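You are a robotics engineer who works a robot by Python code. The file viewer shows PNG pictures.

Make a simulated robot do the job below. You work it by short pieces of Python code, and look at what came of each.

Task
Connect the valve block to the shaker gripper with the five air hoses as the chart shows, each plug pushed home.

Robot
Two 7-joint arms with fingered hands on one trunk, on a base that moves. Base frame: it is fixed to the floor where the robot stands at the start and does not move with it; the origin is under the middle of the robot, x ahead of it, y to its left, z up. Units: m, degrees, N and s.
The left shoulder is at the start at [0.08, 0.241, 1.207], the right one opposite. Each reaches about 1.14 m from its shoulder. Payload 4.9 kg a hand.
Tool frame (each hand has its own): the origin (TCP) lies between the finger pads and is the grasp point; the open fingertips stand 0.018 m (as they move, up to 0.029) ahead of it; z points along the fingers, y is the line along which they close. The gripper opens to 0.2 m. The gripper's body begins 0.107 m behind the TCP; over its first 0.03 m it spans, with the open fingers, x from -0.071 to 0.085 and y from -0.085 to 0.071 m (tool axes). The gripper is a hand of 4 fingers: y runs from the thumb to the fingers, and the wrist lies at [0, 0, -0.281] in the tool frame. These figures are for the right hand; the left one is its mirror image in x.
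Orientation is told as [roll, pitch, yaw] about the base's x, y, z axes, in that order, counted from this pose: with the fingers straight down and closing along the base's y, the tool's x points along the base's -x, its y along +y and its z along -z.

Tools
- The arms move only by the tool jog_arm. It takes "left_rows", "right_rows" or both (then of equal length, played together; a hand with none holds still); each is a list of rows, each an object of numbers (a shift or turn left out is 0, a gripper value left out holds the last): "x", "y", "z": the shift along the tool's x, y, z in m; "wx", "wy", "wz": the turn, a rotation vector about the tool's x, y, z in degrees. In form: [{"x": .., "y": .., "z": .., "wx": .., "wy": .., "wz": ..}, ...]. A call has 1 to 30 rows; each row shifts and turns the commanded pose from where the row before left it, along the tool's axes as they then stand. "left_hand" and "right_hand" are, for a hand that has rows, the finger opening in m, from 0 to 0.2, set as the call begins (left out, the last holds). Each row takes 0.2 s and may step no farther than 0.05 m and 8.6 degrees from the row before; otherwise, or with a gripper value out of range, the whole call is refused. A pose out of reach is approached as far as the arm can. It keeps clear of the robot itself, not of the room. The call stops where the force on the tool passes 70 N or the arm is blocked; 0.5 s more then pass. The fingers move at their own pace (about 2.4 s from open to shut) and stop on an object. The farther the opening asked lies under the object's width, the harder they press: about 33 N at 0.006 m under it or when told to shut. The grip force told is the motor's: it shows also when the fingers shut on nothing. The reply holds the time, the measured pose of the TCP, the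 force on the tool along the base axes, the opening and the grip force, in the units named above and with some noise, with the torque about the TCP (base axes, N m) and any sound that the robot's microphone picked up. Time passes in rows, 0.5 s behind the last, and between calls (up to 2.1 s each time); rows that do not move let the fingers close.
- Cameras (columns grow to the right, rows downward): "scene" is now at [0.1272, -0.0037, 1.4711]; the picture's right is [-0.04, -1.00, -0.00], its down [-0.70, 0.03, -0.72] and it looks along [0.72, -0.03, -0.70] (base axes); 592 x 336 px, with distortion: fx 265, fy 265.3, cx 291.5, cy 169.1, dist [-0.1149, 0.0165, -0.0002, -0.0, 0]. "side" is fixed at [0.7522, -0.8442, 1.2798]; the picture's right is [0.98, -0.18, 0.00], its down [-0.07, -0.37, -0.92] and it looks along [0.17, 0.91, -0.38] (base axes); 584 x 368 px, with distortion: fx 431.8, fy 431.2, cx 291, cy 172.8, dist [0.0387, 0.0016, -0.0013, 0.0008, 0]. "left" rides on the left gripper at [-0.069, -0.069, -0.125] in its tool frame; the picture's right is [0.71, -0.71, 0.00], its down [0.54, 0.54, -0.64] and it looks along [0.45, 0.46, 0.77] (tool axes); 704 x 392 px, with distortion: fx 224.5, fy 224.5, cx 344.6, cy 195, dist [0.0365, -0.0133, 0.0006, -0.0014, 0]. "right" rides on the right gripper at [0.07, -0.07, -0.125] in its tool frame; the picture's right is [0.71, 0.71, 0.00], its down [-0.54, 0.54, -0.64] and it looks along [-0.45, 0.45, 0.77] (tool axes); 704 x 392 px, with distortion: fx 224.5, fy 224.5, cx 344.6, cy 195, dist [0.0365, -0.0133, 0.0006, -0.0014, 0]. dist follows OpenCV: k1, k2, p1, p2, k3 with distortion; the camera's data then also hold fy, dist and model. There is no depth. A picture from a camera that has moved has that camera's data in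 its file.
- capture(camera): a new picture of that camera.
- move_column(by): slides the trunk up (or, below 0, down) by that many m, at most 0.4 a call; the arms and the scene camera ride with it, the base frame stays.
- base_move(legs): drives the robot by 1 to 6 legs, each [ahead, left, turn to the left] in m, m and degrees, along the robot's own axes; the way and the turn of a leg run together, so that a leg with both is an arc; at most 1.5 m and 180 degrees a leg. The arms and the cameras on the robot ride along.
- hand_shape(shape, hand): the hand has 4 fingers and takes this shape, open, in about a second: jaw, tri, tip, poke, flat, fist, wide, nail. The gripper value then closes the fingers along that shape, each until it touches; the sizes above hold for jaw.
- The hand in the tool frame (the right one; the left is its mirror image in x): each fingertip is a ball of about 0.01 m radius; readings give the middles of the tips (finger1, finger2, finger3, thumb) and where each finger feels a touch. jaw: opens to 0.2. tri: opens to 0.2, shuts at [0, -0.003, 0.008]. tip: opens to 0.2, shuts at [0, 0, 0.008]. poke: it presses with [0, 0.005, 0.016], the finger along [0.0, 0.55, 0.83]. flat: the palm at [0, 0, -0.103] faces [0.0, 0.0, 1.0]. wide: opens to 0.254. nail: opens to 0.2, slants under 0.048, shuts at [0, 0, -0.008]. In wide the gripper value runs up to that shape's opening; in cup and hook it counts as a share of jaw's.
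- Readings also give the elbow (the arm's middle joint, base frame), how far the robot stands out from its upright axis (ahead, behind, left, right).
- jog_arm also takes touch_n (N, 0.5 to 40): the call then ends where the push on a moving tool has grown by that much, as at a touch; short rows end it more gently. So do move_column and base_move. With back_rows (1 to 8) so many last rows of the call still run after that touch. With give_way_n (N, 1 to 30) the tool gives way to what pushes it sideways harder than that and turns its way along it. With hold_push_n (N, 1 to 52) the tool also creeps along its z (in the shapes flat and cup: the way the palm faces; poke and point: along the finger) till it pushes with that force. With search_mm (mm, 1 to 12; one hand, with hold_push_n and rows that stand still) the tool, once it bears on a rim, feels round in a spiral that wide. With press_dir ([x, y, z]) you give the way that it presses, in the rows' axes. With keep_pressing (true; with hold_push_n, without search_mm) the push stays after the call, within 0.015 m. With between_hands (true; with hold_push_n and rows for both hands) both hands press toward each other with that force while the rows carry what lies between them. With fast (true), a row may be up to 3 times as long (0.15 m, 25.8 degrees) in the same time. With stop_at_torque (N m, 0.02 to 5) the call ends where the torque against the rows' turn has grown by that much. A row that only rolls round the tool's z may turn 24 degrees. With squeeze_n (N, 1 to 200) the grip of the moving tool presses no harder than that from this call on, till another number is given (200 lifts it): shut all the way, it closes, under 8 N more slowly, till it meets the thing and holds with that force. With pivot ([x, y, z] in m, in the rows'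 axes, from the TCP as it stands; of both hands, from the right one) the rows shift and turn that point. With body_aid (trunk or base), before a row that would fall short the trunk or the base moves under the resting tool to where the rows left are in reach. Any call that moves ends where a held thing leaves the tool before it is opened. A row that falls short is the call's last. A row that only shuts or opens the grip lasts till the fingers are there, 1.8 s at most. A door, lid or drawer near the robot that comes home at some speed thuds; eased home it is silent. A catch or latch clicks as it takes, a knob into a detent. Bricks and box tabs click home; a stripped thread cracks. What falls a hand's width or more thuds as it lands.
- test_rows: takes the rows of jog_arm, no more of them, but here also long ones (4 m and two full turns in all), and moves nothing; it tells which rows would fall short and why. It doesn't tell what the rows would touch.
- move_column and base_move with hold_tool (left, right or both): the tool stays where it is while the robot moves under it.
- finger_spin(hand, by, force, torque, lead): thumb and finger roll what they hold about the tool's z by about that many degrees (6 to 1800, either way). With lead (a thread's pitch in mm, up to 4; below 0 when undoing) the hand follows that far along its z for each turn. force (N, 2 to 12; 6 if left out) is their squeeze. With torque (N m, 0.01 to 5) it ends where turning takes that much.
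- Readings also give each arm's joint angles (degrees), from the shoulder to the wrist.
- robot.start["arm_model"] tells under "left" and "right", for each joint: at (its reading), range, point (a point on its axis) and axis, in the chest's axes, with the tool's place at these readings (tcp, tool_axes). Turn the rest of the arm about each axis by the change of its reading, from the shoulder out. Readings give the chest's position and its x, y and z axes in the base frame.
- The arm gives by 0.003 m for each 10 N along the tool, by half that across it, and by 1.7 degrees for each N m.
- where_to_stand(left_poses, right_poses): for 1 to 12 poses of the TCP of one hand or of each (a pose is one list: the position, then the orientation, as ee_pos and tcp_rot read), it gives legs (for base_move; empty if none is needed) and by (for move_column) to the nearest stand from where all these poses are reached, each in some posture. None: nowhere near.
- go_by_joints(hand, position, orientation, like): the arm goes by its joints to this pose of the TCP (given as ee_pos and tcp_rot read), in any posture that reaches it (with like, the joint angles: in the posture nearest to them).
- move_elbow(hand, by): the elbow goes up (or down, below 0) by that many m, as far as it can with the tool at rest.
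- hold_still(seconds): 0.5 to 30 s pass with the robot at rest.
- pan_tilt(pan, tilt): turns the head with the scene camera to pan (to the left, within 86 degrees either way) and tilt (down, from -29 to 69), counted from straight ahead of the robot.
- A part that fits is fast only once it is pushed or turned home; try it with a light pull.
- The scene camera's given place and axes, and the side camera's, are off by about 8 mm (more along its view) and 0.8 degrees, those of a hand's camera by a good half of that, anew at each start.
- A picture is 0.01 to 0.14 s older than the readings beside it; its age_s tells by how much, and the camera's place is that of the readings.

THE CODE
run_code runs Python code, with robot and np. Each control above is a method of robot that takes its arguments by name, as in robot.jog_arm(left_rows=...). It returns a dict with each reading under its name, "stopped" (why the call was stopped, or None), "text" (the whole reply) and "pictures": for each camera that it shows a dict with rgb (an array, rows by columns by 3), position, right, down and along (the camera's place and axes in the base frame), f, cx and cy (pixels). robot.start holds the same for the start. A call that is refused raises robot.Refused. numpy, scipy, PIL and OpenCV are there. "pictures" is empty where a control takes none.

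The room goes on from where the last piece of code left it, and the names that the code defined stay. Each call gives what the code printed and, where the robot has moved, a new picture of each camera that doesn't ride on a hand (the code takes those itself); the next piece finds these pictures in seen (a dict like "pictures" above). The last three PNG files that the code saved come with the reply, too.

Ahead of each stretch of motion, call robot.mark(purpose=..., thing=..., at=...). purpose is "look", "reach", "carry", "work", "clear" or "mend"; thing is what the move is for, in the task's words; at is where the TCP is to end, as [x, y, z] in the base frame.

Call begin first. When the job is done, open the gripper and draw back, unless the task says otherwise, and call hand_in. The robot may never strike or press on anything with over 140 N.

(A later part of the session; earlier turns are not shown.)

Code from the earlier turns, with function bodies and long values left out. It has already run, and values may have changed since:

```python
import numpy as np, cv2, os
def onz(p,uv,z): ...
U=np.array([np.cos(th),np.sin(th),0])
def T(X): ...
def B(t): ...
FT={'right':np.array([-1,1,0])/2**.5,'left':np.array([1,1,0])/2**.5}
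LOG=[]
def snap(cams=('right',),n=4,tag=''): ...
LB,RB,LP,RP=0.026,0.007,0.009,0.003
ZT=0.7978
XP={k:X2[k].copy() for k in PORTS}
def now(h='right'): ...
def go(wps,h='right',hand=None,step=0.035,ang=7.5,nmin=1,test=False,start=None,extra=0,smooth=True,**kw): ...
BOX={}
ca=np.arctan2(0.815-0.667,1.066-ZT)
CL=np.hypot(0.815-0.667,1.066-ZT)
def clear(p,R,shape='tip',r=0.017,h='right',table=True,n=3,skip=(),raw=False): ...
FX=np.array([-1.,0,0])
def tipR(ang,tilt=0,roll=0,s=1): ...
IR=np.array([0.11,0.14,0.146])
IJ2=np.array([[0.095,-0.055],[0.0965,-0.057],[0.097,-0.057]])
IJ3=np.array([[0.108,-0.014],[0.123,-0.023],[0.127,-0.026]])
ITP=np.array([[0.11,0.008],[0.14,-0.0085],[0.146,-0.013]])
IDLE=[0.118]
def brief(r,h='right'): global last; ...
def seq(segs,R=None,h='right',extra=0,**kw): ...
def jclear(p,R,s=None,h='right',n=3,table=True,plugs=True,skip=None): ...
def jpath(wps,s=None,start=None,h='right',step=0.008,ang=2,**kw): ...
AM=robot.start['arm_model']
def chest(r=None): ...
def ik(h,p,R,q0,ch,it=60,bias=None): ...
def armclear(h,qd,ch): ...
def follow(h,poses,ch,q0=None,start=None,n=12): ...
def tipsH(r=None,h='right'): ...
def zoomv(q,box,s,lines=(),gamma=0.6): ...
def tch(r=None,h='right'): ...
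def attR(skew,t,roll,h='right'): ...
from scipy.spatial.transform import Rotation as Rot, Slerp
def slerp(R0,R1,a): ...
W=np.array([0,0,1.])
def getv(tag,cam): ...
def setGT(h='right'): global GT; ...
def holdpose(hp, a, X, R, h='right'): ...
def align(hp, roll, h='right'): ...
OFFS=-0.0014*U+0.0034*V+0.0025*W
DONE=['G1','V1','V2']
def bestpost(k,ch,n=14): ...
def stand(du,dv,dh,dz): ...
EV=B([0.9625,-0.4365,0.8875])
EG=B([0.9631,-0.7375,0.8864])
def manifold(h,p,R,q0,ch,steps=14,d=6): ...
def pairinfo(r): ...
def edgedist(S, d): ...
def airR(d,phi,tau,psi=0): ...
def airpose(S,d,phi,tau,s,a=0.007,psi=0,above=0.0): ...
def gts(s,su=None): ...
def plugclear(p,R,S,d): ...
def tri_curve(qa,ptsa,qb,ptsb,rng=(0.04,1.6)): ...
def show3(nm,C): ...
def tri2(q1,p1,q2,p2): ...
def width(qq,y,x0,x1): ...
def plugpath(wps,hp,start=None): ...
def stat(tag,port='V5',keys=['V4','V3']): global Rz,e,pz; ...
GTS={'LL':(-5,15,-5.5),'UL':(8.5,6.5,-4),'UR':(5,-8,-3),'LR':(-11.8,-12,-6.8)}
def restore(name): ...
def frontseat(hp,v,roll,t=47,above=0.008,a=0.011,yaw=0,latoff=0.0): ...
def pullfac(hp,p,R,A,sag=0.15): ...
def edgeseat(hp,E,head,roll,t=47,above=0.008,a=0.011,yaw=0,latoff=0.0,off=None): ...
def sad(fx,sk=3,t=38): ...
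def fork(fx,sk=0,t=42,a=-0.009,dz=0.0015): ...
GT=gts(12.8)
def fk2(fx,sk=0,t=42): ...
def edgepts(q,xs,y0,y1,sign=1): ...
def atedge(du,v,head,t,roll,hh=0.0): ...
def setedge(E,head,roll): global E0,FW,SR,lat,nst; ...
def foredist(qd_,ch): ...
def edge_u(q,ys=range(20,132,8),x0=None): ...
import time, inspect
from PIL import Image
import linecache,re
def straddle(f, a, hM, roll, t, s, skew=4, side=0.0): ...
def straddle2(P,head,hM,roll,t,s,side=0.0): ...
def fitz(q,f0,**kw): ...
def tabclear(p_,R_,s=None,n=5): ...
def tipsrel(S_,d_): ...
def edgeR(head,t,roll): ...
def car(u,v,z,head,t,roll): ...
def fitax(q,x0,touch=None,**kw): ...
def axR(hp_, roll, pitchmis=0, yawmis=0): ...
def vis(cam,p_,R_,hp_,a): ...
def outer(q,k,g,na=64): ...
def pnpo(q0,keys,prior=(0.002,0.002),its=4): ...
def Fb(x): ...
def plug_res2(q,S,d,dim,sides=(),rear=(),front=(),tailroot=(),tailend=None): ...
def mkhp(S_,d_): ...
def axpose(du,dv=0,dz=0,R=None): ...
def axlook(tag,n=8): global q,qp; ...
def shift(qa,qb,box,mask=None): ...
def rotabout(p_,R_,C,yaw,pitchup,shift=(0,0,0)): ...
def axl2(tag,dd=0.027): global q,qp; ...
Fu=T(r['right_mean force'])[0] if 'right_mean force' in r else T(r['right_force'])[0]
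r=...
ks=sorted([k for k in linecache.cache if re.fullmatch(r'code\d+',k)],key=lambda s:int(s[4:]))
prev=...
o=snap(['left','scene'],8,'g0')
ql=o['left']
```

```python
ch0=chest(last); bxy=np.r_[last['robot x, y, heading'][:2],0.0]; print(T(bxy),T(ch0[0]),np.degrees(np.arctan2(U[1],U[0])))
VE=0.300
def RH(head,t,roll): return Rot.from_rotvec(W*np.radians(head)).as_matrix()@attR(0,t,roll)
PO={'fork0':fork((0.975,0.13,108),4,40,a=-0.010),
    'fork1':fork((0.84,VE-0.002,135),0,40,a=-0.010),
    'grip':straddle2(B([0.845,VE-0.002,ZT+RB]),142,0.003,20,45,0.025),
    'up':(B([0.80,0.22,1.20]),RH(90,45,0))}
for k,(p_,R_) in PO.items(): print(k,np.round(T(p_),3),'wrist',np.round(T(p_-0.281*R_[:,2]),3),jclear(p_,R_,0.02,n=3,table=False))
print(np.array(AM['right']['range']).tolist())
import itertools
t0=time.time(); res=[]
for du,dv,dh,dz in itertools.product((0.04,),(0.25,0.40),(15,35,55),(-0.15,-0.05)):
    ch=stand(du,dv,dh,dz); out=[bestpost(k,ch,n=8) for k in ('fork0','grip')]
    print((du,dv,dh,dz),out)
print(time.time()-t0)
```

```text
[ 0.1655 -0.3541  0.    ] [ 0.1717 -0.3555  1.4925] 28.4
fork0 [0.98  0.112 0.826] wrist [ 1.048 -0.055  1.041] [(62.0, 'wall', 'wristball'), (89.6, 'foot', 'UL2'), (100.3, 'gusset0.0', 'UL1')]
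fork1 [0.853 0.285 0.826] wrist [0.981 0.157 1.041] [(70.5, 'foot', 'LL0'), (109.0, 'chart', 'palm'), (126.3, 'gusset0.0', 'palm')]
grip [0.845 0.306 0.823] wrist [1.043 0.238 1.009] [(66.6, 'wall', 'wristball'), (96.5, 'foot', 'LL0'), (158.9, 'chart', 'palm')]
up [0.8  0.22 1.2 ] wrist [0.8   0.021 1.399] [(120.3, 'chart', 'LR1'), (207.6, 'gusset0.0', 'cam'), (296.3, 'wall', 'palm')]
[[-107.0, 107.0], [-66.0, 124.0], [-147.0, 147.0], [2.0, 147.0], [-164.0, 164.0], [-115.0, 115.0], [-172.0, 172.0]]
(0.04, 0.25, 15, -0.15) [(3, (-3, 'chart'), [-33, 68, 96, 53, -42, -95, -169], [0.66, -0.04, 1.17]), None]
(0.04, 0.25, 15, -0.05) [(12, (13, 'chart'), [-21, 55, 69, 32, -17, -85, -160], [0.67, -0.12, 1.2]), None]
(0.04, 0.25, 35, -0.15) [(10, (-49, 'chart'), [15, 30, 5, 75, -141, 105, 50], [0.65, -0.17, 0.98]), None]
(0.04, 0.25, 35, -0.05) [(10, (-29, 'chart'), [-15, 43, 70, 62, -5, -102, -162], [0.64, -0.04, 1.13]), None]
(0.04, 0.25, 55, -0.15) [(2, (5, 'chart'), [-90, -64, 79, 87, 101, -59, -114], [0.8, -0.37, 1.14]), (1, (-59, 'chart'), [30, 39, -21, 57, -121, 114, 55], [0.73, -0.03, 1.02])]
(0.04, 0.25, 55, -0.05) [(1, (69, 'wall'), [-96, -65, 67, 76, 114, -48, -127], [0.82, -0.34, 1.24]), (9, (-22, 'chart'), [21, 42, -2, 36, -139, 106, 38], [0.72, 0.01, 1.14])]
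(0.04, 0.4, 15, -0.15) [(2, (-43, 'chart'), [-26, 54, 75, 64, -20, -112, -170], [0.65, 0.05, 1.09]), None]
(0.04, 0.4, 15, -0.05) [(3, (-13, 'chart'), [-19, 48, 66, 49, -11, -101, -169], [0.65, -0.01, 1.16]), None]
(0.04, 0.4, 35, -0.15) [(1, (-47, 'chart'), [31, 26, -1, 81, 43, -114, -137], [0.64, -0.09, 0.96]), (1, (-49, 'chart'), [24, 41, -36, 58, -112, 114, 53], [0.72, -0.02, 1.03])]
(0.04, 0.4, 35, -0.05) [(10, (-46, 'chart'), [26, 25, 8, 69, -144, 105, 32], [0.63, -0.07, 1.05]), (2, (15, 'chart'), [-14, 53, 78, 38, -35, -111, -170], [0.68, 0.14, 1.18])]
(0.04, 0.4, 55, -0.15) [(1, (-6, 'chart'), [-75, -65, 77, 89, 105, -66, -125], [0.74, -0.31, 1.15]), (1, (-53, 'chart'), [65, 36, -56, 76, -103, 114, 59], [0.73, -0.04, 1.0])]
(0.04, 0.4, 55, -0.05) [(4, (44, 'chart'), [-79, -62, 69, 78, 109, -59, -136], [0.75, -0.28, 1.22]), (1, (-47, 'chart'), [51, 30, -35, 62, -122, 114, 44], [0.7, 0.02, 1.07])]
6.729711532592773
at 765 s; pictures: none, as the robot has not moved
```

```python
for r_ in LOG:
    if 80<=r_['time_s']<=205:
        print(r_['time_s'],r_['right_shape'],np.round(T(r_['right_ee_pos']),3),r_['right_tcp_rot'],np.round(T(r_.get('right_mean force',r_['right_force'])),1),r_['right_opening'],r_['right_gripper_force'],[t is not None for t in r_.get('right_touch',[])].count(True),str(r_['stopped'])[:45] if r_['stopped'] else '',r_.get('heard') or '')
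```

```text
81.7 tip [ 0.719 -0.494  0.818] [0.3, -0.1, 40.6] [0.1 0.5 0.9] 0.0473 0.0 1  
84.7 tip [ 0.776 -0.443  0.865] [-0.2, -0.1, 43.2] [1.  0.2 0.3] 0.0505 0.0 0  
85.5 nail [ 0.776 -0.443  0.865] [-0.2, -0.1, 43.2] [0.2 0.8 0. ] 0.1894 0.0 0  
89.2 nail [ 0.8   -0.409  0.838] [0.1, 0.3, 45.3] [ 0.2 -0.9 -0.4] 0.0252 0.0 0  
90.8 nail [ 0.805 -0.465  0.818] [-0.1, 0.0, 48.6] [-0.4 -0.3  0.2] 0.0509 0.0 0  
92.3 nail [ 0.804 -0.462  0.815] [-15.0, 1.1, 48.4] [-0.6  0.2  0.3] 0.0508 0.0 0  
94.0 nail [ 0.755 -0.523  0.816] [-14.9, 1.0, 48.3] [0.  0.2 2. ] 0.0524 0.1 0  
95.8 nail [ 0.824 -0.439  0.821] [-0.1, 0.0, 20.3] [-0.1 -0.  -0.1] 0.0516 0.0 0  
97.3 nail [ 0.827 -0.439  0.807] [0.0, -0.1, 20.4] [ 0.7 -0.2  0.8] 0.0516 0.0 0  
98.7 nail [ 0.824 -0.465  0.804] [-0.1, 0.0, 26.4] [-0.   0.6 -0.3] 0.0224 0.0 0  
100.0 nail [ 0.825 -0.465  0.801] [-0.1, 0.1, 26.4] [-0.8 -0.2  0.3] 0.0225 0.1 1 stopped in row 3 (right hand): the force on t 
101.2 nail [ 0.822 -0.464  0.803] [-0.2, 0.1, 26.4] [ 0.1 -0.   0.3] 0.0091 4.1 4  
102.5 nail [ 0.828 -0.47   0.848] [-0.2, -4.9, 26.2] [ 0.6 -0.1 -0.8] 0.0071 3.7 2  
103.4 nail [ 0.861 -0.47   0.855] [-0.1, -16.8, 26.3] [0.1 0.3 0.4] 0.0071 4.0 2  
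105.1 nail [ 0.86  -0.472  0.847] [0.4, -17.0, 26.6] [ 0.1 -0.2  0. ] 0.0071 4.0 2  
106.6 nail [ 0.861 -0.473  0.843] [0.0, -16.0, 26.5] [ 1.1 -0.6  3.3] 0.0071 4.2 3 stopped in row 5 (right hand): the force on t 
108.4 nail [ 0.877 -0.474  0.839] [-0.1, -16.2, 26.3] [-2.6  0.3  5.2] 0.0071 3.7 3  
110.4 nail [ 0.897 -0.474  0.834] [-0.1, -16.7, 26.4] [-2.1  0.2  7.5] 0.0071 4.1 3  
112.2 nail [ 0.908 -0.474  0.828] [-0.2, -14.5, 26.5] [-0.2 -0.6  7.8] 0.0071 4.0 3 stopped in row 6 (right hand): the force on t 
114.5 nail [ 0.974 -0.529  0.9  ] [-0.3, -21.4, 37.5] [0.5 0.7 0.4] 0.0071 3.8 2  
116.7 nail [ 0.978 -0.53   0.893] [0.2, -20.7, 37.6] [-0.   0.1  0.3] 0.0074 3.9 2 stopped in row 8 (right hand): the force on t 
119.0 nail [ 0.976 -0.529  0.893] [-0.1, -20.8, 37.6] [ 3.  -0.3  6. ] 0.0078 4.0 2  
120.6 nail [ 0.973 -0.53   0.899] [0.2, -25.9, 37.7] [-0.4 -0.   0.1] 0.0072 3.8 2  
122.4 nail [ 0.941 -0.536  0.877] [-18.2, -10.1, 32.6] [-0.7  0.   0.1] 0.0066 4.1 3  
125.4 nail [ 0.934 -0.545  0.846] [-18.2, -12.9, 32.7] [-4.5  0.5 10.7] 0.0071 4.3 3  
126.6 nail [ 0.939 -0.547  0.844] [-18.2, -13.7, 32.8] [-3.9  1.4  9.5] 0.0071 4.2 3  
130.0 nail [ 0.944 -0.548  0.844] [-18.2, -13.8, 33.1] [-7.1  1.4 11.3] 0.008 4.0 3  
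132.8 nail [ 0.948 -0.548  0.843] [-18.1, -14.0, 32.9] [-7.7  1.2 11.8] 0.007 4.1 3  
134.1 nail [ 0.948 -0.548  0.843] [-18.1, -14.0, 32.9] [-7.7  1.1 11.5] 0.0068 12.1 4  
135.4 nail [ 0.95  -0.548  0.844] [-18.1, -13.9, 32.8] [-12.2   0.4  11. ] 0.0061 12.0 3  
142.0 nail [ 0.952 -0.544  0.852] [-18.2, -11.9, 32.2] [-6.1  1.7  4.7] 0.0061 12.3 3  
143.2 nail [ 0.955 -0.544  0.853] [-18.2, -11.9, 32.2] [-7.8  0.6  7.5] 0.0058 12.3 3  
146.2 nail [ 0.956 -0.546  0.852] [-18.3, -11.4, 31.9] [-0.6 -1.1  4.5] 0.0209 0.1 1  
147.9 nail [ 0.942 -0.546  0.849] [-18.9, -15.9, 33.9] [ 1.7 -0.   4.7] 0.0209 0.2 1  
149.4 nail [ 0.941 -0.546  0.849] [-18.9, -16.0, 34.0] [-0.8  0.4  4. ] 0.007 19.5 3  
151.4 nail [ 0.946 -0.545  0.852] [-19.1, -18.0, 34.8] [-3.7  0.2  5.6] 0.0062 20.6 4 stopped in row 8 (right hand): the force on t 
155.0 nail [ 0.924 -0.546  0.846] [-18.8, -17.6, 33.5] [0.1 1.  0.4] 0.0195 0.0 1  
157.7 nail [ 0.927 -0.545  0.851] [-18.8, -18.6, 33.8] [-12.4   1.3   7. ] 0.0 19.5 4  
161.5 nail [ 0.925 -0.546  0.849] [-18.7, -19.6, 34.1] [0.1 0.2 0.7] 0.0162 0.1 0  
163.1 nail [ 0.925 -0.545  0.849] [-18.8, -19.3, 34.1] [-0.7 -0.2  0.1] 0.0001 2.2 3  
164.4 nail [ 0.93  -0.545  0.85 ] [-18.8, -19.2, 34.1] [-9.8 -0.3  0.2] 0.0001 1.6 4  
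167.8 nail [ 0.931 -0.546  0.848] [-18.9, -19.3, 34.1] [-11.6  -0.6   0.4] 0.0001 2.0 4  snap
171.5 nail [ 0.931 -0.546  0.848] [-18.9, -19.4, 34.1] [-1.8  0.1 -0.1] 0.0001 1.9 4  
174.6 nail [ 0.801 -0.445  0.885] [-0.1, -7.1, 49.9] [-0.1 -0.2  0. ] 0.0292 0.1 0  
175.5 tip [ 0.801 -0.445  0.885] [-0.1, -7.1, 49.9] [ 0.3 -0.1 -0.2] 0.1893 0.1 0  
178.2 tip [ 0.795 -0.404  0.838] [0.2, -5.6, 51.9] [-0.1  0.5 -0.8] 0.041 0.0 0  
180.2 tip [ 0.792 -0.405  0.819] [-0.1, -5.2, 53.2] [-0.5 -0.4  3.2] 0.0242 0.0 2 stopped in row 6 (right hand): the force on t 
181.7 tip [ 0.792 -0.405  0.819] [-0.1, -5.1, 53.2] [-0.2 -0.2  3.1] 0.0101 14.3 2  
183.4 tip [ 0.806 -0.395  0.864] [0.2, -8.3, 46.6] [-1.2 -0.3 -0.4] 0.0101 13.9 2  
183.4 tip [ 0.806 -0.395  0.864] [0.2, -8.3, 46.6] [-1.2 -0.3 -0.4] 0.0101 13.9 2  
186.0 tip [ 0.935 -0.283  0.899] [-0.1, -5.7, 24.1] [-0.5 -0.2  0.1] 0.0101 14.5 2  
188.6 tip [ 0.938 -0.285  0.873] [-0.1, -5.9, 24.2] [ 0.2 -0.1  0.1] 0.0089 2.9 1 stopped in row 10 (right hand): the force on  
201.7 tip [ 0.864 -0.369  0.923] [35.4, -30.2, 8.4] [ 0.5 -0.4 -0.8] 0.0002 3.4 0  
202.6 jaw [ 0.863 -0.368  0.922] [35.4, -30.2, 8.5] [-0.2  1.3  0.2] 0.1907 0.1 0
at 765 s; pictures: none, as the robot has not moved
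```

```python
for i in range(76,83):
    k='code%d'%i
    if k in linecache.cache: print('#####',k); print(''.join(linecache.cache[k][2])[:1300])
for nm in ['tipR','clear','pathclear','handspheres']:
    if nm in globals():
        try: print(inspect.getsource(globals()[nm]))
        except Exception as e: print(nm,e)
for r_ in LOG:
    if 97<=r_['time_s']<=104: print(r_['time_s'],r_['right_ee_pos'],r_['right_opening'],np.round(np.array(r_['right_fingertips'])*1000,1).tolist(),r_.get('right_touch'))
print(IDLE,IR,IJ2,IJ3,ITP)
```

```text
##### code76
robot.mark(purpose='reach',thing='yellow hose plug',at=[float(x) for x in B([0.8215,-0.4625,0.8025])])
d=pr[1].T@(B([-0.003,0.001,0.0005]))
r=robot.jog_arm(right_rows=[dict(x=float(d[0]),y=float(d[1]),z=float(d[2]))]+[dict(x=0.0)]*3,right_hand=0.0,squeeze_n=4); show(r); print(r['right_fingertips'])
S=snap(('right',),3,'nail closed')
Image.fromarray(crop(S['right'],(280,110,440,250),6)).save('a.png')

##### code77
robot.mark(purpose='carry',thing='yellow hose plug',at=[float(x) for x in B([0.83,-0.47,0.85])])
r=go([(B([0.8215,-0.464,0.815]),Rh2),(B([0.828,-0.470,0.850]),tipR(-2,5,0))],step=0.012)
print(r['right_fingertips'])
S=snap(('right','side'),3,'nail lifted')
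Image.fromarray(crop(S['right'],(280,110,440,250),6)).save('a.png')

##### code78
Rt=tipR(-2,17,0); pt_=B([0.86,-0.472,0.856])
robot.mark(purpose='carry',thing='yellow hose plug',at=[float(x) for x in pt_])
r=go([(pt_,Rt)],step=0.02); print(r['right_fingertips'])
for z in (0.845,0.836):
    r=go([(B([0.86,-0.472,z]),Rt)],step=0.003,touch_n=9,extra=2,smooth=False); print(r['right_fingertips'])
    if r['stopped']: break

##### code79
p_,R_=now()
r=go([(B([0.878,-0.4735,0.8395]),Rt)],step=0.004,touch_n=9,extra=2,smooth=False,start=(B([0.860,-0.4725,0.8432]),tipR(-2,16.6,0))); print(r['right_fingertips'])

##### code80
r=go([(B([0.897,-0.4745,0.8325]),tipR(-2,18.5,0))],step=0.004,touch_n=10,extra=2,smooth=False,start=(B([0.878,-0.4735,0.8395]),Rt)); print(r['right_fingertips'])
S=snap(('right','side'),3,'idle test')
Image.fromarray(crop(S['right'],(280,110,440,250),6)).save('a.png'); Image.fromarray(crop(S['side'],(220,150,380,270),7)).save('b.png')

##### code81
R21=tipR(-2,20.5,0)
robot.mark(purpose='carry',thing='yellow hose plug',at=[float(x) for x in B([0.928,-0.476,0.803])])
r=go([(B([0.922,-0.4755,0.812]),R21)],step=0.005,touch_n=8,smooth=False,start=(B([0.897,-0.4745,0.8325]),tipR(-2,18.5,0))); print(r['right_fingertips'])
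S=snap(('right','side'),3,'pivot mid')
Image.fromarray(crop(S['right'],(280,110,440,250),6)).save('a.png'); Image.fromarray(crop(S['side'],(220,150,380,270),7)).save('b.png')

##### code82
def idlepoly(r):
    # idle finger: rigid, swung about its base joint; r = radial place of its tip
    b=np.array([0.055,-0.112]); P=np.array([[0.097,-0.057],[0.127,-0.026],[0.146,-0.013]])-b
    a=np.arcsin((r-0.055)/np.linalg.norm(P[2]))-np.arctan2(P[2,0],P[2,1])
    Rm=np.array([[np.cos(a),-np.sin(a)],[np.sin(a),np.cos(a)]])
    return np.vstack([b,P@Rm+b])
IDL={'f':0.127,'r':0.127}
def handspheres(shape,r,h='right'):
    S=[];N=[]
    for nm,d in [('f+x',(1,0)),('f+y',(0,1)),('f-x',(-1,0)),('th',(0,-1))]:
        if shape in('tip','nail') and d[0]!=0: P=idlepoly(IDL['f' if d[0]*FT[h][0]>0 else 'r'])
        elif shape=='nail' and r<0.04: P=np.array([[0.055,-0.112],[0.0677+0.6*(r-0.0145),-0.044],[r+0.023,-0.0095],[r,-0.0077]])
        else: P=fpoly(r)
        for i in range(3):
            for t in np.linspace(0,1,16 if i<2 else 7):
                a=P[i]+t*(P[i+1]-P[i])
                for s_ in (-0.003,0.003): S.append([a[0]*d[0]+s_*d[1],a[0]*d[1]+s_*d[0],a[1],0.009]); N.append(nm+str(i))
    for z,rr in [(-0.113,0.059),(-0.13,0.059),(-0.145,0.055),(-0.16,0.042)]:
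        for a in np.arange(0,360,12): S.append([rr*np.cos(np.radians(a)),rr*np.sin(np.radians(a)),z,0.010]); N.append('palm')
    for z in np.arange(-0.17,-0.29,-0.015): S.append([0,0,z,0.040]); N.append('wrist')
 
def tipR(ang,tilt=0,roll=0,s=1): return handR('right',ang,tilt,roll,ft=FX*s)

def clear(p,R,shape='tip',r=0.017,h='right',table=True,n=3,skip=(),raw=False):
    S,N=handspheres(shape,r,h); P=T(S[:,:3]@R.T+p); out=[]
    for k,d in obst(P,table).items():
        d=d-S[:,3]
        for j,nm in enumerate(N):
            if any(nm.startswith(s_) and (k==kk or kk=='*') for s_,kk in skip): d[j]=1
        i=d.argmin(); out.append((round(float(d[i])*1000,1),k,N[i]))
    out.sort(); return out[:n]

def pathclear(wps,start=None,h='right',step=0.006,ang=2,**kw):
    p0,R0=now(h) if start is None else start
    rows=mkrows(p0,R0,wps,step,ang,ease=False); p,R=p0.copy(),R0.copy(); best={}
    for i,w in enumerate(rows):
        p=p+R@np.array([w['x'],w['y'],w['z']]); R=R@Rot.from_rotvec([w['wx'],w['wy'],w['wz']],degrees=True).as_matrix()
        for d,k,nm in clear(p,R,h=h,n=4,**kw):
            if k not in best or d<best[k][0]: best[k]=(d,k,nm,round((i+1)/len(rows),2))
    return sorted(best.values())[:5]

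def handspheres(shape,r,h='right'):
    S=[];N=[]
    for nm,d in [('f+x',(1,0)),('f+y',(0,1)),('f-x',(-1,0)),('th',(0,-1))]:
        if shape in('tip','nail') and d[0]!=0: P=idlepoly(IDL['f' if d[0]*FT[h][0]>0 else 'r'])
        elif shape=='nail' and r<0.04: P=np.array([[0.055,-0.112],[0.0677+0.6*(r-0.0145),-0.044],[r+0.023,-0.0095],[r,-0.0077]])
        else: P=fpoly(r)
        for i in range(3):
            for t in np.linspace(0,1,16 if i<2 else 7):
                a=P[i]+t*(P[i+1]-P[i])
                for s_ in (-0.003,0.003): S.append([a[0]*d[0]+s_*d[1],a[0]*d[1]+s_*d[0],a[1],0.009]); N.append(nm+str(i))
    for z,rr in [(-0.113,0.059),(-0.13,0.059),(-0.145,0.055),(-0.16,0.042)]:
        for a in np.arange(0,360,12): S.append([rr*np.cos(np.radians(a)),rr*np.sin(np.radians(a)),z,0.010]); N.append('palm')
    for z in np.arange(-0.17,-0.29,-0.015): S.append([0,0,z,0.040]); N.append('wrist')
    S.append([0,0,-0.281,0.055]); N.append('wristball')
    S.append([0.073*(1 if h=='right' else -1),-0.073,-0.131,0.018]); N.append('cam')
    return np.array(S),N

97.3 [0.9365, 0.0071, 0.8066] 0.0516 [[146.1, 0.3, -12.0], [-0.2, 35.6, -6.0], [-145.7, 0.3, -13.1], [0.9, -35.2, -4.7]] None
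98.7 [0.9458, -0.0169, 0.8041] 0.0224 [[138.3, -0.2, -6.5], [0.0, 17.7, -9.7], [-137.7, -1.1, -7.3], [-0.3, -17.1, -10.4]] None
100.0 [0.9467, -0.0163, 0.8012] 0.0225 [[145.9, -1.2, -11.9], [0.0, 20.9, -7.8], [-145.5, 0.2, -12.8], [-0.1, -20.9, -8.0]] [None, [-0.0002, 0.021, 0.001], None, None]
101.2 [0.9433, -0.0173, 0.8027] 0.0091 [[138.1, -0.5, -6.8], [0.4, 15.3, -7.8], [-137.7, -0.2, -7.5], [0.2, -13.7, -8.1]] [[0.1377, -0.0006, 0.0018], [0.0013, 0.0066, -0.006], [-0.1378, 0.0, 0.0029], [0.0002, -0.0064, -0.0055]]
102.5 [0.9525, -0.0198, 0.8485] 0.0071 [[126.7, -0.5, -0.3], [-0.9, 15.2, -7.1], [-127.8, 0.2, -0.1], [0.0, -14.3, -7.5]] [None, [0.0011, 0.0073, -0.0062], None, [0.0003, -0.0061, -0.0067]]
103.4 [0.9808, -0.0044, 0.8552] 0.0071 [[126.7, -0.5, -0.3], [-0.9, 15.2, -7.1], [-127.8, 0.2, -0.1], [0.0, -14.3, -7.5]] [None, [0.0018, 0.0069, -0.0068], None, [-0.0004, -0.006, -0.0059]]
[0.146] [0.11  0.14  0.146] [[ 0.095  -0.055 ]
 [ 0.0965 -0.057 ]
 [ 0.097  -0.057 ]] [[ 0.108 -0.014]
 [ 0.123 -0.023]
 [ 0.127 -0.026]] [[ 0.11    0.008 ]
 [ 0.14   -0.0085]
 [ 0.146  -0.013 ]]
at 765 s; pictures: none, as the robot has not moved
```

```python
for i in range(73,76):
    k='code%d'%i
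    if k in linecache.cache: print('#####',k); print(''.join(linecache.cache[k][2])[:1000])
print(FX,FT)
PO={'pick+':(B([0.975,0.13,0.803]),tipR(108,0,0,1)),'pick-':(B([0.975,0.13,0.803]),tipR(108,0,0,-1))}
for k,(p_,R_) in PO.items():
    print(k,clear(p_,R_,'nail',0.021,table=False),'cam',np.round(T(p_+R_@np.array([0.07,-0.07,-0.125])),3))
for du,dv,dh,dz in itertools.product((0.04,),(0.25,0.40),(-15,0,20),(-0.10,0.0)):
    ch=stand(du,dv,dh,dz); print((du,dv,dh,dz),[bestpost(k,ch,n=8) for k in PO])
```

```text
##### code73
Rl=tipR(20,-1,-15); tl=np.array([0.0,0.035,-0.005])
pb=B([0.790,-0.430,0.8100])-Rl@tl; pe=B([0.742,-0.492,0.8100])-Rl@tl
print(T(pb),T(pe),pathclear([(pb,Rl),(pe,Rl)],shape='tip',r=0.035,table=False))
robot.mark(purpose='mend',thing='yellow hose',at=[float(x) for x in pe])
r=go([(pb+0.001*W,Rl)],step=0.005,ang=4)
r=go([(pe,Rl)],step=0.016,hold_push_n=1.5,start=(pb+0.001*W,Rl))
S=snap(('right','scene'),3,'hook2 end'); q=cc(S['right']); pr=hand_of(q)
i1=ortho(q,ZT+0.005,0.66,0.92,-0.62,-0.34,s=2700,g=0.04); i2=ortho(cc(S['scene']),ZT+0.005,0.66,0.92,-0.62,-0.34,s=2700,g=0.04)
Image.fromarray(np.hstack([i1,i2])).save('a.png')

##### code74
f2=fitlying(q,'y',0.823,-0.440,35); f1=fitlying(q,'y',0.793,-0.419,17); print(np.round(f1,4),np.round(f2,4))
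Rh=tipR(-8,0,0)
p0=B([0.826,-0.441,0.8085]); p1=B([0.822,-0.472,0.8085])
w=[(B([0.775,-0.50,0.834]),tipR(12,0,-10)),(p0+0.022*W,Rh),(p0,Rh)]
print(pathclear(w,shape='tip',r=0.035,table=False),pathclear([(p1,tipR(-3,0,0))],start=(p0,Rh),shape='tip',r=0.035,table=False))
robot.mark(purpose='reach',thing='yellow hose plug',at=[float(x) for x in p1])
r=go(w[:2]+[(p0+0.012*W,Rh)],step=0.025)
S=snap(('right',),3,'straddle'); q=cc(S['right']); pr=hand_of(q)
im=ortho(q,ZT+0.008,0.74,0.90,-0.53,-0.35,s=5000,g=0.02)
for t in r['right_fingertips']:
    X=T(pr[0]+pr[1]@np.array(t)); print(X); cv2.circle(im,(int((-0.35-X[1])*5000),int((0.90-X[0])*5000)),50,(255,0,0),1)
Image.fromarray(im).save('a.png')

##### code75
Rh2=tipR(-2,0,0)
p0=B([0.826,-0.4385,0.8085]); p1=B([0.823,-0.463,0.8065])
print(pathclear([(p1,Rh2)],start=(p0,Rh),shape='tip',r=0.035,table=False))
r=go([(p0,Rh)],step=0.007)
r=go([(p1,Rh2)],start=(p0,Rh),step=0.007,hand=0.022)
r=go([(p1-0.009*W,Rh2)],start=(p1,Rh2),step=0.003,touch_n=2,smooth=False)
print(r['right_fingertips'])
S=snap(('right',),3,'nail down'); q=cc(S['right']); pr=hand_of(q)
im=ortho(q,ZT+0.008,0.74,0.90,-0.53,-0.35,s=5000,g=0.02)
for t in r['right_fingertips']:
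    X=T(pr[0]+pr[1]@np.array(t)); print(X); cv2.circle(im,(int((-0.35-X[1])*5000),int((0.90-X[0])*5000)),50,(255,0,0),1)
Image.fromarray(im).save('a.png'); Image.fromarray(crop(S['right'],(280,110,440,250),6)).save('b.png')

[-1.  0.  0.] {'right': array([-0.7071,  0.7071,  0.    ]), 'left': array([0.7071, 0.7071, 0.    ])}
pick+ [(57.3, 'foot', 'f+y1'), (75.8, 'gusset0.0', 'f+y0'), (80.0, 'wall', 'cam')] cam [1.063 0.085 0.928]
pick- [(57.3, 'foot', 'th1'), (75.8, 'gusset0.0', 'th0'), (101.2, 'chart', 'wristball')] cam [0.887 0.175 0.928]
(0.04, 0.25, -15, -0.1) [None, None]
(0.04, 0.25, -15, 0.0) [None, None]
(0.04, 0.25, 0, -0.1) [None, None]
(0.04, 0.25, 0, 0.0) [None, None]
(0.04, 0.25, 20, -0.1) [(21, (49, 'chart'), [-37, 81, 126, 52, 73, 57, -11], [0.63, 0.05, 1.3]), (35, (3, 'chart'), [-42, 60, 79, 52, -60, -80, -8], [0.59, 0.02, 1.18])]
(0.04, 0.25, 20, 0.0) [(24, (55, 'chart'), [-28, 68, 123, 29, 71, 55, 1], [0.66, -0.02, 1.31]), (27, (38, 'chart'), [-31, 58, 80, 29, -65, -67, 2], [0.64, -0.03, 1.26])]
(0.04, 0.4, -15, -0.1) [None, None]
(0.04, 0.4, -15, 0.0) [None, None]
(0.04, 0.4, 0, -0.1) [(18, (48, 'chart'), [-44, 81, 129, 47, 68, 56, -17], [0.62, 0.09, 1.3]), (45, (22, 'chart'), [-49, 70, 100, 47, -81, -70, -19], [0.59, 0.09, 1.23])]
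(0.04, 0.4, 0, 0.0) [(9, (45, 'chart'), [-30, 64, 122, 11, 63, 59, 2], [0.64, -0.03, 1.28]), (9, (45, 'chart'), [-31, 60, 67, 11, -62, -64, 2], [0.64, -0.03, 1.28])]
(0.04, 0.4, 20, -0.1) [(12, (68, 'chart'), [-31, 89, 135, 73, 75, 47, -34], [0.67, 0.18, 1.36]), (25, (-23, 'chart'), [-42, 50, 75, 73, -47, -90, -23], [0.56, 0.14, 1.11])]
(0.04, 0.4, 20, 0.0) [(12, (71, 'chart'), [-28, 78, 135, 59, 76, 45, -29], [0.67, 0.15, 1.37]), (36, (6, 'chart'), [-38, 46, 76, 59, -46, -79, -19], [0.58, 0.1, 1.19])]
at 765 s; pictures: none, as the robot has not moved
```

```python
HS=np.array([-0.017,0.004,-0.002,-4,-50])
PO={'mirror':straddle2(B([0.549,-0.10,ZT+RB]),88,0.003,-22,49,0.024),
    'mirror20':straddle2(B([0.549,-0.20,ZT+RB]),88,0.003,-22,49,0.024),
    'regular':straddle2(B([0.549,-0.70,ZT+RB]),-87,0.003,22,49,0.024),
    'V3':holdpose(HS,LB+LP,XP['V3']+0.007*U,align(HS,22)),'G5':holdpose(HS,LB+LP,XP['G5']+0.007*U,align(HS,30)),
    'lay0':(B([0.60,-0.68,1.43]),tipR(90,0,0,1)),'lay1':(B([0.60,-0.40,1.10]),tipR(90,0,0,1)),'lay2':(B([0.556,-0.10,0.803]),tipR(90,0,0,1))}
GTsave=dict(GT); GT=dict(GTS)
for k in ('V3','G5'):
    for ro in (10,16,22,28,34): print(k,ro,jclear(*holdpose(HS,LB+LP,XP[k]+OFFS+0.007*U,align(HS,ro)),None,n=4))
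GT=GTsave
for st in [(0,0,0,0),(0,0,0,-0.15),(-0.05,0,0,-0.1),(-0.03,0,-15,-0.1)]:
    ch=stand(*st); print(st)
    for k in PO: print('   ',k,bestpost(k,ch,n=10))
```

```text
V3 10 [(1.3, 'valve', 'UL2'), (1.4, 'plugV4', 'LR1'), (5.0, 'plugV2', 'LL1'), (17.0, 'sol3', 'UL2')]
V3 16 [(1.3, 'valve', 'UL2'), (2.8, 'plugV4', 'LR1'), (7.1, 'plugV2', 'LL1'), (16.9, 'sol3', 'UL2')]
V3 22 [(1.3, 'valve', 'UL2'), (4.8, 'plugV4', 'LR1'), (9.3, 'plugV2', 'LL1'), (16.9, 'sol3', 'UL2')]
V3 28 [(1.3, 'valve', 'UL2'), (2.6, 'plugV4', 'UR2'), (11.4, 'plugV2', 'LL2'), (16.9, 'sol3', 'UL2')]
V3 34 [(-1.4, 'plugV4', 'UR2'), (1.3, 'valve', 'UL2'), (13.3, 'plugV2', 'LL2'), (16.2, 'plugV5', 'UR1')]
G5 10 [(1.3, 'base', 'UL2'), (5.0, 'plugG4', 'LL1'), (34.6, 'table', 'LR1'), (39.1, 'jawR', 'UL2')]
G5 16 [(1.3, 'base', 'UL2'), (7.1, 'plugG4', 'LL1'), (31.7, 'table', 'LR1'), (39.1, 'jawR', 'UL2')]
G5 22 [(1.3, 'base', 'UL2'), (9.3, 'plugG4', 'LL1'), (28.1, 'table', 'LR0'), (39.0, 'jawR', 'UL2')]
G5 28 [(1.3, 'base', 'UL2'), (11.4, 'plugG4', 'LL2'), (23.0, 'table', 'LR0'), (39.0, 'jawR', 'UL2')]
G5 34 [(1.3, 'base', 'UL2'), (13.3, 'plugG4', 'LL2'), (18.1, 'table', 'LR0'), (39.1, 'jawR', 'UL2')]
(0, 0, 0, 0)
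    mirror (47, (159, 'table'), [-57, -11, 3, 100, 21, -39, -99], [0.22, -0.64, 1.05])
    mirror20 (40, (159, 'table'), [-67, -22, 16, 107, 31, -38, -105], [0.21, -0.72, 1.06])
    regular (30, (161, 'table'), [-13, -28, -6, 111, -56, -85, 77], [0.08, -0.63, 1.08])
    V3 (64, (76, 'chart'), [-37, 8, 18, 83, -1, -37, -19], [0.34, -0.54, 1.06])
    G5 (55, (162, 'table'), [-1, 12, 32, 78, 47, -60, -79], [0.37, -0.62, 1.06])
    lay0 (1, (517, 'wall'), [-61, 123, 70, 132, 53, 81, -74], [0.46, -0.29, 1.75])
    lay1 (4, (343, 'chart'), [-73, 120, 130, 133, 92, 42, -50], [0.39, -0.22, 1.69])
    lay2 (20, (183, 'chart'), [-26, 21, -45, 80, 15, -95, -110], [0.4, -0.49, 1.09])
(0, 0, 0, -0.15)
    mirror (27, (159, 'table'), [-50, -10, -2, 120, 16, -59, -92], [0.22, -0.63, 0.9])
    mirror20 (19, (159, 'table'), [-55, -21, 10, 128, 25, -59, -100], [0.18, -0.7, 0.91])
    regular (14, (161, 'table'), [-21, -28, -2, 133, -55, -101, 63], [0.09, -0.66, 0.93])
    V3 (45, (76, 'chart'), [-36, 10, 17, 102, -2, -57, -19], [0.35, -0.54, 0.91])
    G5 (41, (98, 'table'), [-2, 13, 32, 98, 39, -74, -63], [0.38, -0.61, 0.91])
    lay0 (1, (517, 'wall'), [-59, 123, 54, 118, 44, 100, -74], [0.46, -0.3, 1.61])
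    lay1 (2, (343, 'chart'), [-90, 122, 101, 135, 73, 61, -37], [0.28, -0.21, 1.57])
    lay2 (10, (183, 'chart'), [-97, 91, 126, 96, 93, 55, 1], [0.22, -0.15, 1.32])
(-0.05, 0, 0, -0.1)
    mirror (37, (159, 'table'), [-51, -7, 3, 110, 22, -54, -100], [0.19, -0.61, 0.94])
    mirror20 (30, (159, 'table'), [-56, -17, 16, 117, 32, -55, -107], [0.16, -0.68, 0.95])
    regular (19, (161, 'table'), [-23, -22, 2, 122, -52, -96, 66], [0.08, -0.65, 0.96])
    V3 (40, (76, 'chart'), [-67, 26, 67, 88, -1, -48, -46], [0.31, -0.42, 1.0])
    G5 (48, (139, 'table'), [-1, 18, 31, 84, 39, -67, -70], [0.37, -0.61, 0.98])
    lay0 (1, (517, 'wall'), [-57, 123, 64, 117, 49, 94, -69], [0.43, -0.31, 1.65])
    lay1 (3, (343, 'chart'), [-79, 121, 112, 129, 76, 55, -38], [0.31, -0.22, 1.61])
    lay2 (17, (183, 'chart'), [-90, 86, 127, 86, 93, 53, 2], [0.23, -0.15, 1.33])
(-0.03, 0, -15, -0.1)
    mirror (42, (160, 'table'), [-49, -2, -10, 105, 25, -56, -105], [0.17, -0.59, 0.94])
    mirror20 (35, (159, 'table'), [-52, -10, 4, 112, 33, -60, -115], [0.12, -0.63, 0.95])
    regular (20, (161, 'table'), [-31, -16, -3, 117, -54, -95, 63], [0.07, -0.63, 0.95])
    V3 (67, (76, 'chart'), [-37, 21, 4, 80, 1, -46, -20], [0.34, -0.54, 0.99])
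    G5 (52, (148, 'table'), [-11, 22, 23, 77, 39, -63, -68], [0.35, -0.64, 0.99])
    lay0 (1, (517, 'wall'), [48, 104, -57, 111, 118, -114, -122], [0.37, -0.97, 1.53])
    lay1 (3, (343, 'chart'), [-89, 121, 115, 121, 72, 55, -34], [0.29, -0.24, 1.61])
    lay2 (13, (183, 'chart'), [-93, 33, 42, 78, -22, -102, -144], [0.23, -0.35, 1.03])
at 765 s; pictures: none, as the robot has not moved
```

```python
def NR(head,tilt=0,roll=0): return Rot.from_rotvec(W*np.radians(head)).as_matrix()@Rot.from_rotvec(U*np.radians(roll)).as_matrix()@tipR(0,tilt,0,-1)
def mapstand(p_,R_,sa,sb):
    # pose that rides with the robot from stand sa to stand sb
    ca_,cb_=stand(*sa),stand(*sb); Q=cb_[1]@ca_[1].T; return cb_[0]+Q@(p_-ca_[0]),Q@R_
SA=(0.04,0.32,20,0); S0=(0,0,0,0)
chA=stand(*SA); pk=(B([0.975,0.13,0.803]),NR(108))
qpk,e_=ik('right',*pk,[-33,80,125,45,-107,-55,-10],chA); print(np.round(qpk),e_,armclear('right',qpk,chA))
for m_ in manifold('right',*pk,qpk,chA,steps=6,d=8): print(m_,armclear('right',np.array(m_[1],float),chA)[0][0])
ups=[(B([0.975,0.13,0.90]),NR(108)),(B([0.975,0.12,1.12]),NR(108,5)),(B([0.99,0.06,1.35]),NR(95,30)),(B([0.98,0.02,1.62]),NR(75,55))]
out=follow('right',ups,chA,q0=qpk,start=pk)
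for o_ in out: print(o_)
qtop=np.array(out[-1][2],float)
for SB in [(0,0,0,0),(-0.08,0,0,0),(-0.12,0,-5,0)]:
    chB=stand(*SB); top=mapstand(*ups[-1],SA,SB); print(SB,'top',np.round(T(top[0]),3))
    lay=[(B([0.70,-0.66,1.56]),NR(55,55,0)),(B([0.585,-0.70,1.47]),NR(55,52,-10)),(B([0.59,-0.60,1.36]),NR(65,48,-12)),(B([0.60,-0.40,1.15]),NR(80,35,-15)),(B([0.575,-0.20,0.93]),NR(90,15,-8)),(B([0.556,-0.10,0.803]),NR(90,0,0))]
    for o_ in follow('right',lay,chB,q0=qtop,start=top): print('   ',o_)
```

```text
[ -31.   73.  129.   48. -104.  -50.  -15.] 4.797886716732438e-05 ([(61, 'chart', 'fore'), (131, 'gusset0.0', 'fore')], array([0.65, 0.07, 1.34]))
(46, [-37, 61, 99, 48, -73, -65, -15], [0.61, 0.07, 1.27]) (37, 'chart', 'fore')
(43, [-36, 63, 104, 48, -78, -62, -15], [0.62, 0.07, 1.28]) (41, 'chart', 'fore')
(38, [-36, 65, 109, 48, -83, -60, -16], [0.62, 0.08, 1.29]) (42, 'chart', 'fore')
(33, [-35, 67, 114, 48, -88, -58, -16], [0.63, 0.08, 1.31]) (45, 'chart', 'fore')
(28, [-34, 70, 119, 48, -93, -55, -16], [0.64, 0.08, 1.32]) (58, 'chart', 'fore')
(23, [-32, 71, 124, 48, -99, -53, -16], [0.64, 0.08, 1.33]) (55, 'chart', 'fore')
(18, [-31, 73, 129, 48, -104, -50, -15], [0.65, 0.07, 1.34]) (58, 'chart', 'fore')
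(14, [-30, 75, 133, 48, -110, -48, -14], [0.66, 0.07, 1.35]) (67, 'chart', 'fore')
(9, [-28, 76, 138, 48, -116, -46, -13], [0.67, 0.07, 1.36]) (65, 'chart', 'fore')
(4, [-26, 78, 143, 48, -121, -44, -12], [0.68, 0.06, 1.36]) (75, 'chart', 'fore')
(0, [-25, 79, 147, 48, -127, -42, -10], [0.69, 0.06, 1.37]) (75, 'chart', 'fore')
(-4, [-23, 80, 151, 48, -133, -41, -8], [0.69, 0.05, 1.38]) (79, 'chart', 'fore')
(-8, [-21, 81, 155, 48, -139, -39, -6], [0.7, 0.04, 1.38]) (85, 'chart', 'fore')
(np.float64(0.1), 18, [-36, 84, 129, 63, -104, -53, -22], [(136, 'chart', 'fore'), (142, 'wall', 'fore')], array([0.64, 0.12, 1.42]))
(np.float64(0.0), 18, [-40, 105, 124, 81, -108, -63, -31], [(134, 'wall', 'fore'), (325, 'chart', 'fore')], array([0.61, 0.13, 1.59]))
(np.float64(0.0), 3, [-33, 121, 113, 91, -97, -87, -35], [(115, 'wall', 'fore'), (509, 'chart', 'fore')], array([0.63, 0.06, 1.71]))
(np.float64(4.1), 1, [-37, 123, 82, 98, -72, -114, -16], [(196, 'wall', 'fore'), (526, 'gusset-0.2', 'upper')], array([0.6 , 0.06, 1.74]))
(0, 0, 0, 0) top [ 0.912 -0.568  1.62 ]
    (np.float64(101.0), 1, [-35, 123, 76, 126, -98, -114, -51], [(523, 'wall', 'upper'), (641, 'chart', 'upper')], array([ 0.57, -0.42,  1.75]))
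    (np.float64(64.4), 1, [-22, 123, 77, 142, -110, -114, -87], [(492, 'wall', 'upper'), (644, 'chart', 'upper')], array([ 0.6 , -0.49,  1.74]))
    (np.float64(44.1), 1, [-33, 121, 90, 146, -97, -112, -95], [(504, 'wall', 'upper'), (620, 'chart', 'upper')], array([ 0.59, -0.42,  1.72]))
    (np.float64(43.7), 1, [-71, 101, 121, 146, -46, -96, -80], [(414, 'chart', 'fore'), (455, 'gusset-0.2', 'fore')], array([ 0.43, -0.19,  1.56]))
    (np.float64(0.0), 1, [-89, 95, 138, 116, -47, -50, -50], [(255, 'chart', 'fore'), (259, 'gusset-0.2', 'fore')], array([ 0.28, -0.15,  1.5 ]))
    (np.float64(0.0), 5, [-86, 83, 141, 80, -92, -38, 4], [(183, 'chart', 'fore'), (187, 'gusset-0.2', 'fore')], array([ 0.3 , -0.16,  1.41]))
(-0.08, 0, 0, 0) top [ 0.832 -0.568  1.62 ]
    (np.float64(70.6), 1, [-32, 123, 83, 117, -88, -114, -41], [(535, 'wall', 'fore'), (677, 'chart', 'upper')], array([ 0.5 , -0.43,  1.74]))
    (np.float64(42.5), 1, [-26, 123, 82, 135, -97, -114, -74], [(578, 'wall', 'upper'), (678, 'chart', 'upper')], array([ 0.52, -0.47,  1.74]))
    (np.float64(0.0), 1, [-37, 119, 94, 143, -87, -111, -83], [(590, 'wall', 'upper'), (644, 'chart', 'upper')], array([ 0.51, -0.39,  1.71]))
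    (np.float64(0.0), 1, [-66, 102, 118, 140, -50, -92, -75], [(446, 'chart', 'fore'), (480, 'gusset-0.2', 'fore')], array([ 0.38, -0.21,  1.57]))
    (np.float64(0.0), 8, [-83, 92, 133, 108, -54, -52, -45], [(255, 'chart', 'fore'), (259, 'gusset-0.2', 'fore')], array([ 0.25, -0.16,  1.48]))
    (np.float64(0.0), 11, [-80, 78, 133, 70, -93, -45, 7], [(183, 'chart', 'fore'), (187, 'gusset-0.2', 'fore')], array([ 0.27, -0.18,  1.37]))
(-0.12, 0, -5, 0) top [ 0.77  -0.632  1.62 ]
    (np.float64(40.4), 1, [-35, 123, 87, 108, -81, -114, -34], [(541, 'wall', 'fore'), (706, 'chart', 'upper')], array([ 0.45, -0.45,  1.74]))
    (np.float64(18.4), 1, [-33, 123, 86, 129, -89, -114, -65], [(642, 'wall', 'upper'), (707, 'chart', 'upper')], array([ 0.45, -0.46,  1.74]))
    (np.float64(0.2), 1, [-43, 117, 96, 136, -80, -110, -74], [(650, 'wall', 'upper'), (656, 'chart', 'fore')], array([ 0.44, -0.39,  1.69]))
    (np.float64(0.0), 6, [-69, 100, 115, 132, -51, -90, -69], [(446, 'chart', 'fore'), (482, 'gusset-0.2', 'fore')], array([ 0.33, -0.22,  1.55]))
    (np.float64(0.0), 17, [-84, 87, 127, 100, -59, -55, -38], [(255, 'chart', 'fore'), (259, 'gusset-0.2', 'fore')], array([ 0.22, -0.17,  1.45]))
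    (np.float64(0.0), 19, [-80, 72, 124, 59, -91, -52, 11], [(183, 'chart', 'fore'), (187, 'gusset-0.2', 'fore')], array([ 0.24, -0.2 ,  1.34]))
at 765 s; pictures: none, as the robot has not moved
```

```python
p1,R1=now('right'); Rm_=attR(5,48,-25); pre=mapstand(B([0.972,0.125,1.14]),NR(108),SA,S0); print('pre',np.round(T(pre[0]),3))
w=[(B([0.852,-0.378,0.890]),slerp(R1,Rm_,0.4)),(B([0.842,-0.392,0.935]),Rm_),(B([0.860,-0.440,1.05]),slerp(Rm_,pre[1],0.5)),(B([0.89,-0.48,1.15]),slerp(Rm_,pre[1],0.85))]
print(jpath(w,s=0.026))
for o_ in follow('right',w,chest(last)): print(o_)
go(w,step=0.025,ang=7,test=True)
```

```text
pre [ 0.94  -0.467  1.14 ]
[(-4.9, 'chart', 'palm', 0.25), (29.6, 'table', 'LL0', 0.01), (41.4, 'foot', 'UL0', 0.01), (47.3, 'plugV5', 'LR2', 0.01), (50.1, 'plugV4', 'UL2', 0.01)]
(np.float64(0.1), 20, [-85, -4, 47, 94, -52, -52, -43], [(113, 'gusset-0.2', 'fore'), (116, 'chart', 'fore')], array([ 0.28, -0.6 ,  1.05]))
(np.float64(0.1), 22, [-82, 4, 50, 102, -41, -70, -28], [(132, 'chart', 'fore'), (133, 'gusset-0.2', 'fore')], array([ 0.29, -0.55,  1.05]))
(np.float64(0.0), 18, [-66, 32, 57, 105, -44, -97, -35], [(198, 'chart', 'fore'), (241, 'gusset-0.2', 'fore')], array([ 0.38, -0.38,  1.13]))
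(np.float64(0.0), 5, [-52, 56, 61, 96, -57, -110, -34], [(255, 'wall', 'fore'), (258, 'chart', 'fore')], array([ 0.51, -0.32,  1.26]))
21 every row is in reach
right fingertips at the last pose, as now bent (base frame): [[0.999, 0.021, 1.139], [1.032, 0.015, 1.144], [1.027, -0.018, 1.144], [0.994, -0.013, 1.139]]
at 765 s; pictures: scene, side
```

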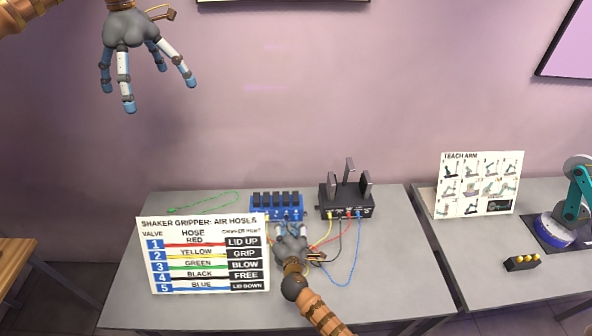

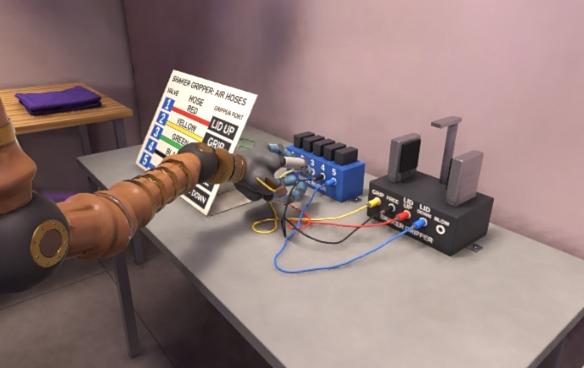

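```python
Rm_=attR(8,46,5)
w=[(B([0.850,-0.382,0.892]),slerp(R1,Rm_,0.4)),(B([0.838,-0.395,0.930]),slerp(R1,Rm_,0.85)),(B([0.845,-0.420,0.985]),Rm_)]
w2=[(B([0.870,-0.455,1.07]),slerp(Rm_,pre[1],0.45)),(B([0.90,-0.48,1.14]),slerp(Rm_,pre[1],0.8))]
print(jpath(w+w2,s=0.026))
for o_ in follow('right',w+w2,chest(last)): print(o_)
```

```text
[(8.4, 'chart', 'palm', 0.04), (29.5, 'table', 'LL0', 0.01), (41.9, 'foot', 'UL0', 0.01), (46.6, 'plugV5', 'LR2', 0.01), (50.0, 'plugV4', 'UL2', 0.01)]
(np.float64(0.2), 20, [-84, -7, 48, 99, -36, -49, -45], [(135, 'chart', 'fore'), (140, 'gusset-0.2', 'fore')], array([ 0.27, -0.63,  1.05]))
(np.float64(0.2), 24, [-78, -6, 49, 110, -14, -60, -29], [(174, 'chart', 'fore'), (202, 'gusset-0.2', 'fore')], array([ 0.27, -0.63,  1.05]))
(np.float64(0.1), 30, [-74, -3, 54, 116, -4, -68, -29], [(212, 'chart', 'fore'), (264, 'table', 'fore')], array([ 0.28, -0.61,  1.05]))
(np.float64(0.0), 15, [-60, 28, 56, 113, -24, -100, -34], [(242, 'chart', 'fore'), (272, 'gusset-0.2', 'fore')], array([ 0.39, -0.41,  1.11]))
(np.float64(0.0), 3, [-49, 51, 57, 99, -46, -112, -32], [(249, 'chart', 'fore'), (264, 'wall', 'fore')], array([ 0.51, -0.34,  1.23]))
at 765 s; pictures: none, as the robot has not moved
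```

```python
w=[(B([0.852,-0.390,0.890]),slerp(R1,Rm_,0.4)),(B([0.838,-0.402,0.928]),slerp(R1,Rm_,0.85)),(B([0.845,-0.420,0.975]),Rm_)]
print(jpath(w,s=0.026))
robot.mark(purpose='clear',thing='black hose plug in V4',at=w[-1][0].tolist())
r=go(w,step=0.018,ang=7); pairinfo(r)
o=snap(['right','side'],2,'kA c18'); q=getv('kA c18','right')
Image.fromarray(zoomv(o['side'],(230,110,438,290),5,gamma=0.8)).save('b.png')
Image.fromarray(cv2.resize(q['rgb'],None,fx=2,fy=2,interpolation=cv2.INTER_CUBIC)).save('c.png')
```

```text
[(9.6, 'chart', 'palm', 0.02), (29.1, 'table', 'LL0', 0.07), (42.0, 'foot', 'UL0', 0.02), (46.3, 'plugV5', 'LR2', 0.02), (49.6, 'plugV4', 'UL2', 0.02)]
t 768.6 stop None | T [ 0.8448 -0.4202  0.9752] rpy [40.2, -26.5, -20.6] F [ 0.8  0.  -0.5] M [ 0.01 -0.    0.02] open 0.0291 grip 0.1 q [-72.1, -4.6, 51.4, 116.2, -3.6, -66.7, -28.4] elb [ 0.27 -0.62  1.05] {"right joints allow a turn about the tool's z of": [200.0, -160.0], 'stops so far': 1}
 settled [ 0.8437 -0.4203  0.9778] err [-1.3 -0.3  2.8] [0.23 0.06 0.14]
[[-16.4, 17.4, -7.7], [17.2, 17.0, -8.1], [17.4, -17.1, -8.1], [-17.0, -17.3, -8.2]] [] pair 34.7
at 769 s; pictures: scene, side, b.png, c.png
```

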